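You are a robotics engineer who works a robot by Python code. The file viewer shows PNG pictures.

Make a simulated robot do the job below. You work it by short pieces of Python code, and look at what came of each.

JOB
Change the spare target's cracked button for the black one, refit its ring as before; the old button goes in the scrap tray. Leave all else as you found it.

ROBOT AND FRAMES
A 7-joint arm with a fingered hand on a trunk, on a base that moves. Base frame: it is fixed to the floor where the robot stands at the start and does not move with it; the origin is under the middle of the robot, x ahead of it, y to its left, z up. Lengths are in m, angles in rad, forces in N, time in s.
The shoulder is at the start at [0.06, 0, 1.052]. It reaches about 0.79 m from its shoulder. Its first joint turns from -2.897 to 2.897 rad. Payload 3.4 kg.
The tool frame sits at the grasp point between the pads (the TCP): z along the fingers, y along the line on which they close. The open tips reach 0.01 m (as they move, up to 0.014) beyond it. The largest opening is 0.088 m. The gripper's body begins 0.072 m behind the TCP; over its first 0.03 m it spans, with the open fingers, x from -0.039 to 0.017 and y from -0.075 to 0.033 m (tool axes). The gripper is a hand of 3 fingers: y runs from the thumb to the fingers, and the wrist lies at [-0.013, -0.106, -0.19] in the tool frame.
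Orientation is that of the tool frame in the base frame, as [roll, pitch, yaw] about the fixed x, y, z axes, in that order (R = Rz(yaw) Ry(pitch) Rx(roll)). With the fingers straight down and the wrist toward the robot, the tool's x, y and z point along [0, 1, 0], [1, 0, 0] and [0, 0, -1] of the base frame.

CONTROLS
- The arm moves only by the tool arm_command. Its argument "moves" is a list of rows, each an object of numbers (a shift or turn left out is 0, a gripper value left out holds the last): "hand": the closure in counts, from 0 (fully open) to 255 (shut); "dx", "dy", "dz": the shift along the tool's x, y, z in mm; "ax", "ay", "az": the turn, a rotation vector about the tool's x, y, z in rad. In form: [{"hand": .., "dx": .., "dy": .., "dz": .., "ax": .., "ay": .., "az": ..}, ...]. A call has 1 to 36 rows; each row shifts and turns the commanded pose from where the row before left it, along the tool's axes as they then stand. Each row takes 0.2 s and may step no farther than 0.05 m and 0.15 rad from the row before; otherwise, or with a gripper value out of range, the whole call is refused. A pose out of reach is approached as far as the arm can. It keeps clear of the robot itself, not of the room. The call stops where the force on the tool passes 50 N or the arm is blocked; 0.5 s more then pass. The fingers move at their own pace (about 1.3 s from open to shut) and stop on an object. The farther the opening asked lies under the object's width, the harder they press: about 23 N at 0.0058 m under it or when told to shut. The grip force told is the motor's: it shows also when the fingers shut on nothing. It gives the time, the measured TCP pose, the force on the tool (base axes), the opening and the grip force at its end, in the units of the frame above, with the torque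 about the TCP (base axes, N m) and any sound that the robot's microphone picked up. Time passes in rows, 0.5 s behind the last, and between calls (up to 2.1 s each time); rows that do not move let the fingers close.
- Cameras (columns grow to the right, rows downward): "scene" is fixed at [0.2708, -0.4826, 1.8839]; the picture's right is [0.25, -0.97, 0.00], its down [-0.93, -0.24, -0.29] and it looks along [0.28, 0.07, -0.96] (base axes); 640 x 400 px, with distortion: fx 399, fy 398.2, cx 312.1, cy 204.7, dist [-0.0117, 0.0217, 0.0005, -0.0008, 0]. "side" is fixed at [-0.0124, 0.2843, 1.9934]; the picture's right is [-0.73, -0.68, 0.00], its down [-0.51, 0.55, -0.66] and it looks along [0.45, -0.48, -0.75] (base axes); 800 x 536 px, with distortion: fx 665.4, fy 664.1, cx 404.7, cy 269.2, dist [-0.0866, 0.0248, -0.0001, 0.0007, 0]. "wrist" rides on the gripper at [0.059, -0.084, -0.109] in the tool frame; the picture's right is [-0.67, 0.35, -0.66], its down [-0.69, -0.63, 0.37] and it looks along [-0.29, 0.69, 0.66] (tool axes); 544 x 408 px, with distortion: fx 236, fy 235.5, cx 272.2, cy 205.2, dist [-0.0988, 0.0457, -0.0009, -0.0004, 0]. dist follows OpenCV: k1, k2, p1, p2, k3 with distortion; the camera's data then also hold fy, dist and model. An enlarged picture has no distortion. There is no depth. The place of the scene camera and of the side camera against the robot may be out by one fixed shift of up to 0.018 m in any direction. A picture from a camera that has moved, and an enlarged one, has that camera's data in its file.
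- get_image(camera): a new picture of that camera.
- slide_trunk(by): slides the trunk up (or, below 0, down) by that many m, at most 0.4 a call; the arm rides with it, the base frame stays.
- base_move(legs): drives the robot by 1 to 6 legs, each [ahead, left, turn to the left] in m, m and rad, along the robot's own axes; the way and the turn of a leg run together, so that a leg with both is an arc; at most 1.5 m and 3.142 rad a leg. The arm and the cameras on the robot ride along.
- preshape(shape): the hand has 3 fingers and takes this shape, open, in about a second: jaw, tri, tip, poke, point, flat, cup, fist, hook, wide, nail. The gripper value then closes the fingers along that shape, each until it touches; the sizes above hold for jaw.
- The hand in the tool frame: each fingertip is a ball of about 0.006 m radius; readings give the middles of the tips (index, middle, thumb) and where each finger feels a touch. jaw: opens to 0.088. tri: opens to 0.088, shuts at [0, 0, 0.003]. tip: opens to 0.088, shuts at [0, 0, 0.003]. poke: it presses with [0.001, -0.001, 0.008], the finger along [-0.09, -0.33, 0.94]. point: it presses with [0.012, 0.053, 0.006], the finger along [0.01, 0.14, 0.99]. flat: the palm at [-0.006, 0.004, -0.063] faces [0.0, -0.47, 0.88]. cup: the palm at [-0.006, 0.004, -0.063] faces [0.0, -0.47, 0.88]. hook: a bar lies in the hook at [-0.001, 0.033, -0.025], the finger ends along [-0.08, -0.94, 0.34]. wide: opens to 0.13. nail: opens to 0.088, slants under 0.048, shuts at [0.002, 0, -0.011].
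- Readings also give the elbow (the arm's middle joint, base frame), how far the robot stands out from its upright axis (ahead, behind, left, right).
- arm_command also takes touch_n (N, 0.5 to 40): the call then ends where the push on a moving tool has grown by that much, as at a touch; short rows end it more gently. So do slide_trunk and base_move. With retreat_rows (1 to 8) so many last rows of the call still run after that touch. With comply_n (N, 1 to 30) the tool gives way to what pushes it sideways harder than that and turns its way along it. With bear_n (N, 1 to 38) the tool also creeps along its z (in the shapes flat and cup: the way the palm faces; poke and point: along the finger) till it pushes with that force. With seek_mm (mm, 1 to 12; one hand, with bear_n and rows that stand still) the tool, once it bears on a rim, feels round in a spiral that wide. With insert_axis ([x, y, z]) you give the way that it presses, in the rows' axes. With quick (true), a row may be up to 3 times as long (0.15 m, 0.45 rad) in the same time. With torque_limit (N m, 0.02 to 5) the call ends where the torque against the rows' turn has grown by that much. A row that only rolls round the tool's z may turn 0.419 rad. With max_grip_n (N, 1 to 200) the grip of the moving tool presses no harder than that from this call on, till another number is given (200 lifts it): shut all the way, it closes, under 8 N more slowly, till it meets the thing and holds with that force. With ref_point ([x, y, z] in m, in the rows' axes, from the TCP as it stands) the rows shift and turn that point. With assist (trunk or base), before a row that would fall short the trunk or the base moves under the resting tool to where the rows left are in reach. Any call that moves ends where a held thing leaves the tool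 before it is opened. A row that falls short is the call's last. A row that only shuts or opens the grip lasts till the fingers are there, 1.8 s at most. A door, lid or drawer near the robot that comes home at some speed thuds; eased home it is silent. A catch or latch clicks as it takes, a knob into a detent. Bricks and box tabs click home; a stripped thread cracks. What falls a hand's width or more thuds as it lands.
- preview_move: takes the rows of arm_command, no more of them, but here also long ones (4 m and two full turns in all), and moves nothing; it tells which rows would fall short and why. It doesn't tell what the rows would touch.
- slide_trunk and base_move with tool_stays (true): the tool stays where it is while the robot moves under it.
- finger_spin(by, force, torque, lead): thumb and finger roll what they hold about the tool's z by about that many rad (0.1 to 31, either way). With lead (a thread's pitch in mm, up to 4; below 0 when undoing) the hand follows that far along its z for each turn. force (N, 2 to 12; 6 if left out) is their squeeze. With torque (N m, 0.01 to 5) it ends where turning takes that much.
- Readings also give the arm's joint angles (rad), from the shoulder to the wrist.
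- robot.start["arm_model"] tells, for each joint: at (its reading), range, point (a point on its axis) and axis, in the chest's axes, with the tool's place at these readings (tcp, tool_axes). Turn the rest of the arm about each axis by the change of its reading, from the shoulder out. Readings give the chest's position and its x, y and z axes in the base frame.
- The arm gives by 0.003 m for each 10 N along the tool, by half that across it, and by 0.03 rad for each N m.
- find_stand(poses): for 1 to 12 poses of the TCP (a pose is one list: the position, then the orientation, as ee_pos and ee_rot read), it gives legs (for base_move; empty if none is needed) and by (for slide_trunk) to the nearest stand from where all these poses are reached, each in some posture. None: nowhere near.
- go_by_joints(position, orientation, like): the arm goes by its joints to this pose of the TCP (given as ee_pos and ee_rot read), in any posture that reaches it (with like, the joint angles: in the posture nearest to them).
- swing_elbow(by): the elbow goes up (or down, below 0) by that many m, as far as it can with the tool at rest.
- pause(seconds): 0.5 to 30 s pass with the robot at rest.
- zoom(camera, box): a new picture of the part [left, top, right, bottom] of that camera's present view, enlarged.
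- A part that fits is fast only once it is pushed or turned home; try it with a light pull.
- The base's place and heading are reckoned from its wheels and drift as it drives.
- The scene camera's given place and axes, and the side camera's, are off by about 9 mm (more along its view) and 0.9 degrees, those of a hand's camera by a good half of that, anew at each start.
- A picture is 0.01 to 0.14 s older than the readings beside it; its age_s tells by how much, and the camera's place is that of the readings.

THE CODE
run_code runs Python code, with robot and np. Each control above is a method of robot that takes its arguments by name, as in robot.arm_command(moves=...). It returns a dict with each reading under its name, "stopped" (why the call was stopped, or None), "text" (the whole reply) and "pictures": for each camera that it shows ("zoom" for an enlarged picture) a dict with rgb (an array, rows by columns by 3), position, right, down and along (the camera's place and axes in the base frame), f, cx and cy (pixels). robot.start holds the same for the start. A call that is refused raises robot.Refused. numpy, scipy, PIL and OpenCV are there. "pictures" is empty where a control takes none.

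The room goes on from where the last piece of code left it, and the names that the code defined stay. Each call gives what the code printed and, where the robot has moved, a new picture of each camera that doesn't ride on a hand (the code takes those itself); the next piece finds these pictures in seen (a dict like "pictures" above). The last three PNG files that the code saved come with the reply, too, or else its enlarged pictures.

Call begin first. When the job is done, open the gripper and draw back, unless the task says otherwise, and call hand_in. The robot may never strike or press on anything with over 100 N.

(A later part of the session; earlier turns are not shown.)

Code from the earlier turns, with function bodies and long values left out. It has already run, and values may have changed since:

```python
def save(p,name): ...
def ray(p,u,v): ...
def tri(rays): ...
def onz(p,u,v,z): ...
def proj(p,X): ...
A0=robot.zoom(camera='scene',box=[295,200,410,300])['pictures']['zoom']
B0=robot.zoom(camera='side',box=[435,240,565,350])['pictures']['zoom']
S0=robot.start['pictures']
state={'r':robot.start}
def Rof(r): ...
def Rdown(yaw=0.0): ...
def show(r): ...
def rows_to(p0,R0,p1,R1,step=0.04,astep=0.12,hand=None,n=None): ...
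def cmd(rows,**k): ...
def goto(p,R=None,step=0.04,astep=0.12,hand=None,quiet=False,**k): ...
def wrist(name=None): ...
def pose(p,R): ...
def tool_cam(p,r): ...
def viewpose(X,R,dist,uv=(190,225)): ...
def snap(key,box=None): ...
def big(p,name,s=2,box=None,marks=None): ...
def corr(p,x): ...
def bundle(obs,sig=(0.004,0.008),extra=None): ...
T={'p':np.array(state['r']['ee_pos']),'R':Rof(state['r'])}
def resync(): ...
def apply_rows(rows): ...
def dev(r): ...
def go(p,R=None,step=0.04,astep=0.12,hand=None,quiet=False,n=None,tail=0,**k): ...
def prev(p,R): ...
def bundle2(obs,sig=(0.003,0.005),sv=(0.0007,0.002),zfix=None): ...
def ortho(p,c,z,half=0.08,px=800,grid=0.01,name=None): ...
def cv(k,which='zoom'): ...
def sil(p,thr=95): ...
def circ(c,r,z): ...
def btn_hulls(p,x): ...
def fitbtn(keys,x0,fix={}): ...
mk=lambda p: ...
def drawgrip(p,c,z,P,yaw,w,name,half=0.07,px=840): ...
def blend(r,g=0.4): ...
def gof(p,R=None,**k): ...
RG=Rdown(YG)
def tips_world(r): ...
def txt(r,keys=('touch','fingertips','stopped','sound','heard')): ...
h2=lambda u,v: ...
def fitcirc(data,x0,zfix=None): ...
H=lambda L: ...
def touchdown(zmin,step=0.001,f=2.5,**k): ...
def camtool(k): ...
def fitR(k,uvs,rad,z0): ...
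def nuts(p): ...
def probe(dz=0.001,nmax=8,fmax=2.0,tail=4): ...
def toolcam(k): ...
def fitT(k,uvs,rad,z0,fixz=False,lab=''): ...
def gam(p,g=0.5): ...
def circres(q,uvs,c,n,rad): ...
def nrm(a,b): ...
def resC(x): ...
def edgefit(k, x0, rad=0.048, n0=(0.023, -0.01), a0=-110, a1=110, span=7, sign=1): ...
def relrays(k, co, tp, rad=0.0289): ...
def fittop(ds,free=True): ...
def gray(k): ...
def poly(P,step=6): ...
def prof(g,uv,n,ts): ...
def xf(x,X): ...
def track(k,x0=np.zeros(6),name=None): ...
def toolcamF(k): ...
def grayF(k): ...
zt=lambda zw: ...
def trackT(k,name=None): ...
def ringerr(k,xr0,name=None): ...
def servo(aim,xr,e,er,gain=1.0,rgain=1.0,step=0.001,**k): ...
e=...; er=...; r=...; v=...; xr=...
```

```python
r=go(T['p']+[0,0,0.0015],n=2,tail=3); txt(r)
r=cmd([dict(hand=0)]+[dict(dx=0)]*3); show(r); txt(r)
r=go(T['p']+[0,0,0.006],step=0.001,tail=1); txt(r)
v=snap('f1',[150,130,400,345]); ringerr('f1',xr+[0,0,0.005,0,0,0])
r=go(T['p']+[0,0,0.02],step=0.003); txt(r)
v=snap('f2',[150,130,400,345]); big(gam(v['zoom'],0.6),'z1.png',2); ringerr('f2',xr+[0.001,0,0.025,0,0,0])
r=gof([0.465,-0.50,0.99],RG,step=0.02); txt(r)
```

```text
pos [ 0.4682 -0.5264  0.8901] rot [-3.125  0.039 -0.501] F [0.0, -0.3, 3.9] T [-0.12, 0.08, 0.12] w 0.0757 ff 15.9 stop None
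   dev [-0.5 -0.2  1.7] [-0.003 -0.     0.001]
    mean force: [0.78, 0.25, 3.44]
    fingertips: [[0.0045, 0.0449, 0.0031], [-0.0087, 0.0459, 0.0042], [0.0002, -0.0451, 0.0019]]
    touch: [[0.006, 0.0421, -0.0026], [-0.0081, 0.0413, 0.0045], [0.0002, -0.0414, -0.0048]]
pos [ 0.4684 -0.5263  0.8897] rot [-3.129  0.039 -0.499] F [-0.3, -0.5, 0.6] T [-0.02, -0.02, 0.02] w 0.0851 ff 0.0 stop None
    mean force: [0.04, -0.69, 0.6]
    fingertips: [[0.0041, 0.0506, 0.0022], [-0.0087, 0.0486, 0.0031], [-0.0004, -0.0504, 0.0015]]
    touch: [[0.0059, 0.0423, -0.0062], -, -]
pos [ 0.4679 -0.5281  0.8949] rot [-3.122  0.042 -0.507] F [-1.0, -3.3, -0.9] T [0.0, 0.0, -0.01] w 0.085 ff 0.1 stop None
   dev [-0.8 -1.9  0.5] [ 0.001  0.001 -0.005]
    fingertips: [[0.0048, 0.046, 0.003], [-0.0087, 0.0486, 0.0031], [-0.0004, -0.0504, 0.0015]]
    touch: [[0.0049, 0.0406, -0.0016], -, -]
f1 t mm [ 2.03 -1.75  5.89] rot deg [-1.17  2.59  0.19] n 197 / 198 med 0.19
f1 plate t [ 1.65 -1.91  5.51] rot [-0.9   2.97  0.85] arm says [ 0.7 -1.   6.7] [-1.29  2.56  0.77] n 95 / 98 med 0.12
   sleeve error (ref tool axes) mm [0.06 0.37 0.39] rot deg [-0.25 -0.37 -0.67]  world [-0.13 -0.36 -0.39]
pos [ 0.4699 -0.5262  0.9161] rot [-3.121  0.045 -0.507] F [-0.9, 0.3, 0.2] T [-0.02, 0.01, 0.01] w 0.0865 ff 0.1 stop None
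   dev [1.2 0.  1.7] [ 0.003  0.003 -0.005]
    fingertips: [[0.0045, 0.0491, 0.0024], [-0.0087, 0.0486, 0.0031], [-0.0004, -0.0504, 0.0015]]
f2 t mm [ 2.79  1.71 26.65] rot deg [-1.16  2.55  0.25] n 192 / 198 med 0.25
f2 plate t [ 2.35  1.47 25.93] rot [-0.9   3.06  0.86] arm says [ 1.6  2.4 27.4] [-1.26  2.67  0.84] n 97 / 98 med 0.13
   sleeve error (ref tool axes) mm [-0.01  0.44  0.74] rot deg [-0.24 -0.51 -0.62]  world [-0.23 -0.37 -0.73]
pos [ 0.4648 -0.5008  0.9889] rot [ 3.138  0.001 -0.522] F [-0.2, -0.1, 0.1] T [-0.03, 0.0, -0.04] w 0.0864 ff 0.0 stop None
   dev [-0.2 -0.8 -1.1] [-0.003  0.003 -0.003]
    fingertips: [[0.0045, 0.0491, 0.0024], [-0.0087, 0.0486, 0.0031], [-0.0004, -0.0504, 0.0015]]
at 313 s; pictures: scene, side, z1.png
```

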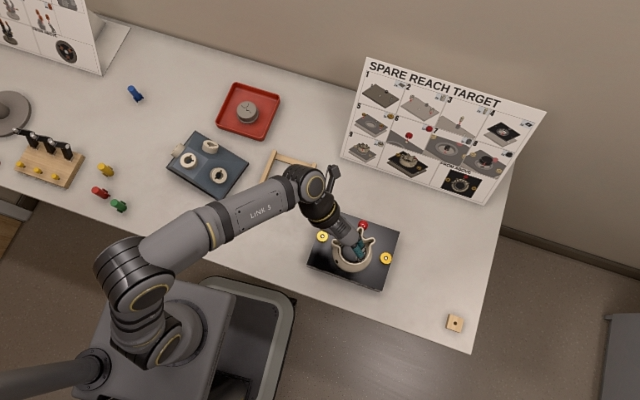

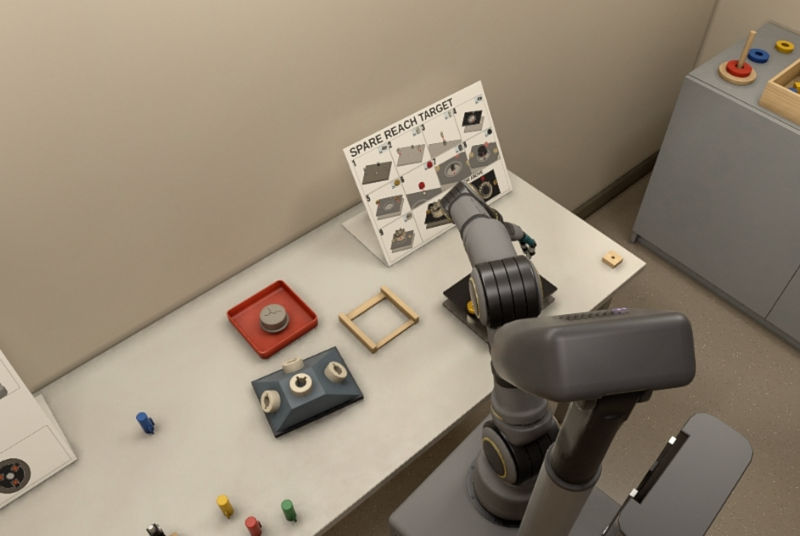

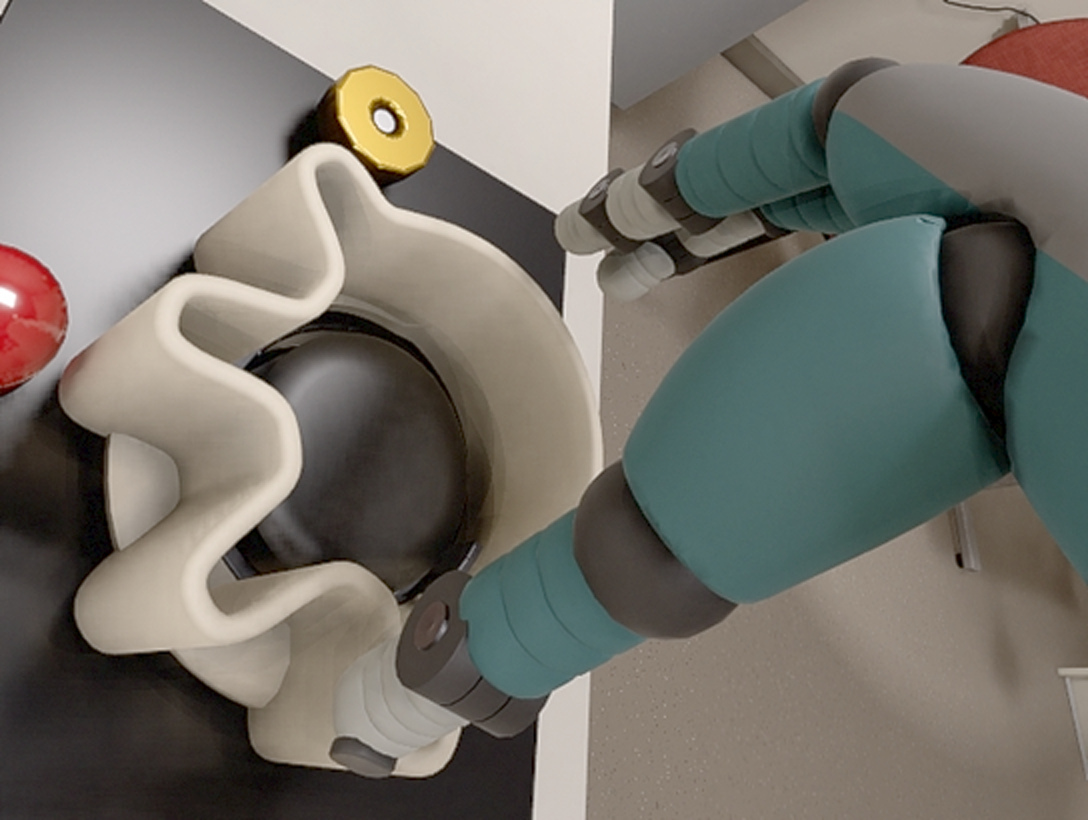

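```python
r=gof([0.44,-0.46,1.06],Rdown(-1.5)); print(r['joint angles'])
r=gof([0.41,-0.47,1.09],Rdown(-1.2)); print(r['joint angles'])
r=robot.base_move(legs=[[-0.12,0.17,0.0]]); state['r']=r; resync(); show(r); txt(r)
A9=robot.zoom(camera='scene',box=[295,200,410,300])['pictures']['zoom']
B9=robot.zoom(camera='side',box=[435,240,565,350])['pictures']['zoom']
print(nuts(A0),nuts(A9))
big(dict(rgb=np.hstack([A0['rgb'][10:380,120:520],A9['rgb'][10:380,120:520]])),'z1.png',1.6)
big(dict(rgb=np.hstack([B0['rgb'][30:430,200:620],B9['rgb'][30:430,200:620]])),'z2.png',1.6)
sc=robot.get_image(camera='scene')['pictures']['scene']
d=np.abs(sc['rgb'].astype(int)-S0['scene']['rgb'].astype(int)).max(2); big(dict(rgb=np.clip(d*3,0,255).astype(np.uint8)),'z3.png',1.6);
```

```text
pos [ 0.4405 -0.4587  1.0608] rot [ 3.138 -0.001  0.071] F [0.4, 0.1, -0.3] T [0.0, 0.0, 0.03] w 0.0864 ff 0.1 stop None
   dev [0.5 1.3 0.8] [-0.004 -0.001  0.   ]
[0.3, -0.147, -0.326, 2.025, -0.682, 0.92, 1.199]
pos [ 0.4099 -0.4698  1.09  ] rot [ 3.137 -0.001  0.37 ] F [-0.3, -0.5, 0.3] T [0.02, -0.03, 0.04] w 0.0864 ff 0.2 stop None
   dev [-0.1  0.2  0. ] [-0.004 -0.003 -0.001]
[0.281, -0.312, -0.473, 2.054, -0.546, 0.822, 0.689]
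pos [ 0.2897 -0.2988  1.0907] rot [ 3.14  -0.001  0.371] F [-0.9, 1.3, -0.2] T [0.0, 0.0, -0.01] w 0.0864 ff 0.0 stop None
    fingertips: [[0.0045, 0.0491, 0.0024], [-0.0087, 0.0486, 0.0031], [-0.0004, -0.0504, 0.0015]]
[(array([199.8, 143.2]), 1266), (array([451.6, 230. ]), 1328)] [(array([199.8, 143.2]), 1263), (array([451.6, 230. ]), 1330)]
at 318 s; pictures: scene, side, z1.png, z2.png, z3.png
```

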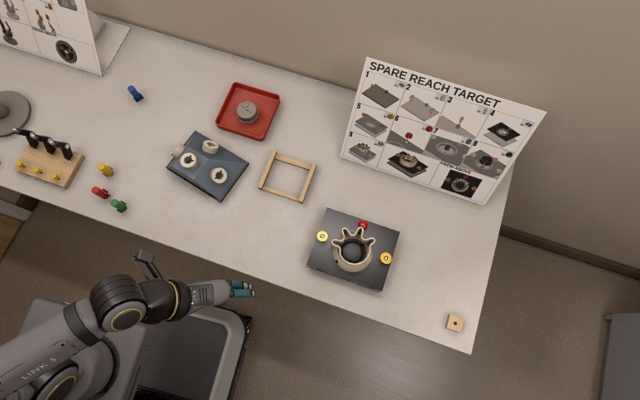

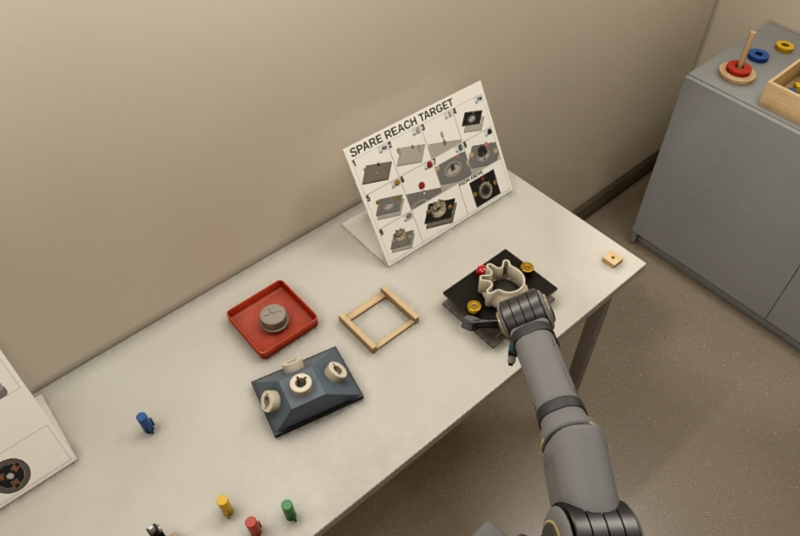

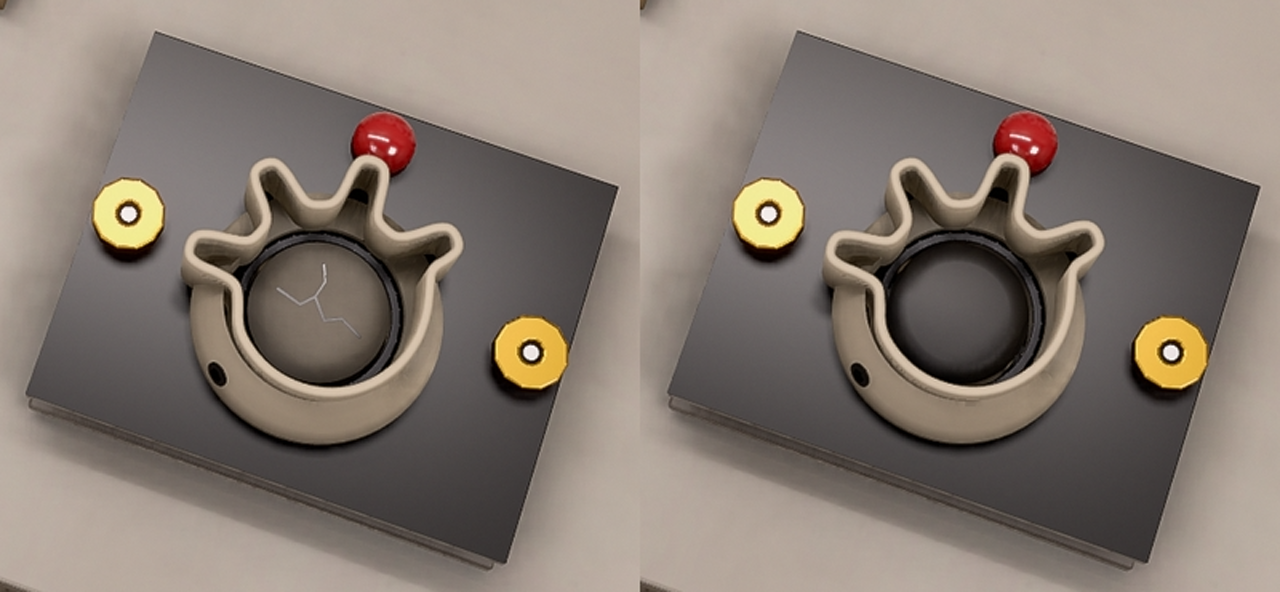

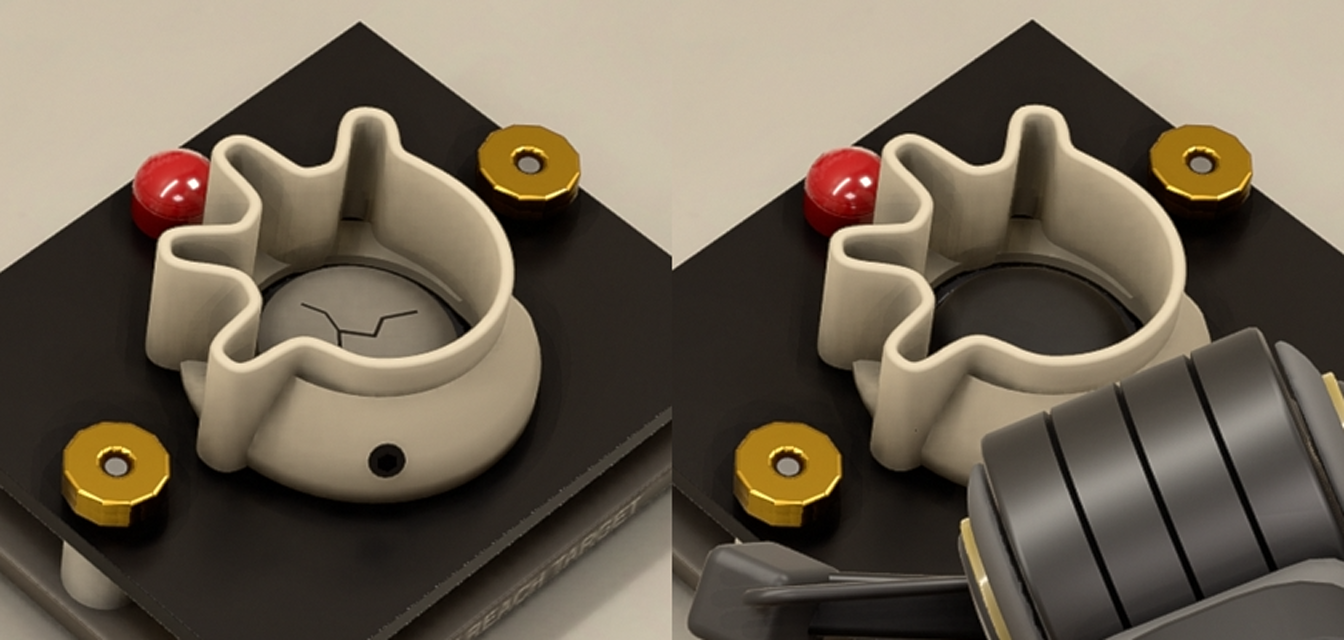

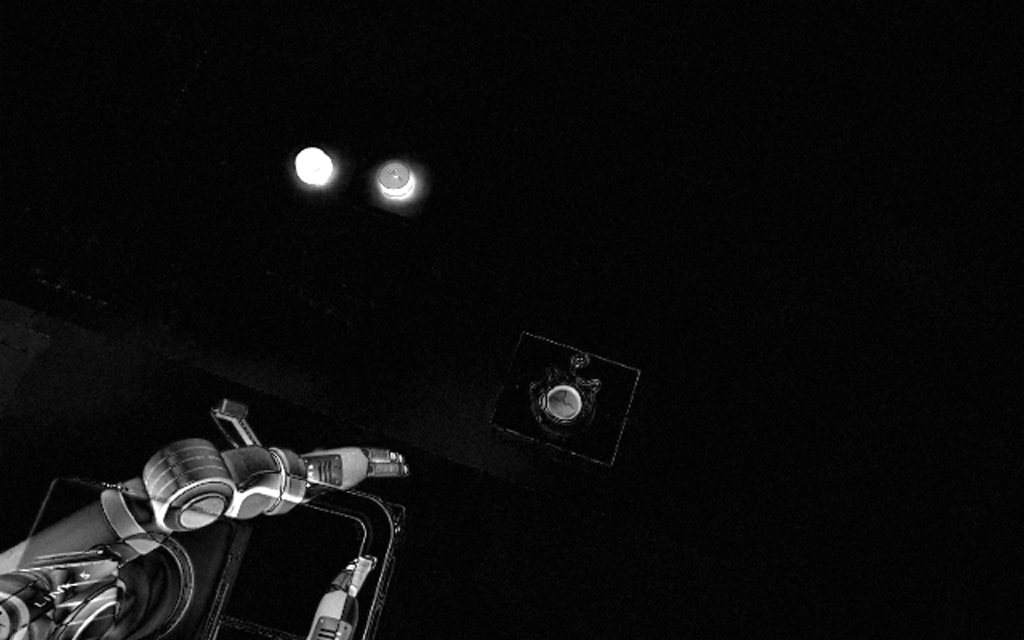

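Request:
hand_in()

```text
Handed in.
```

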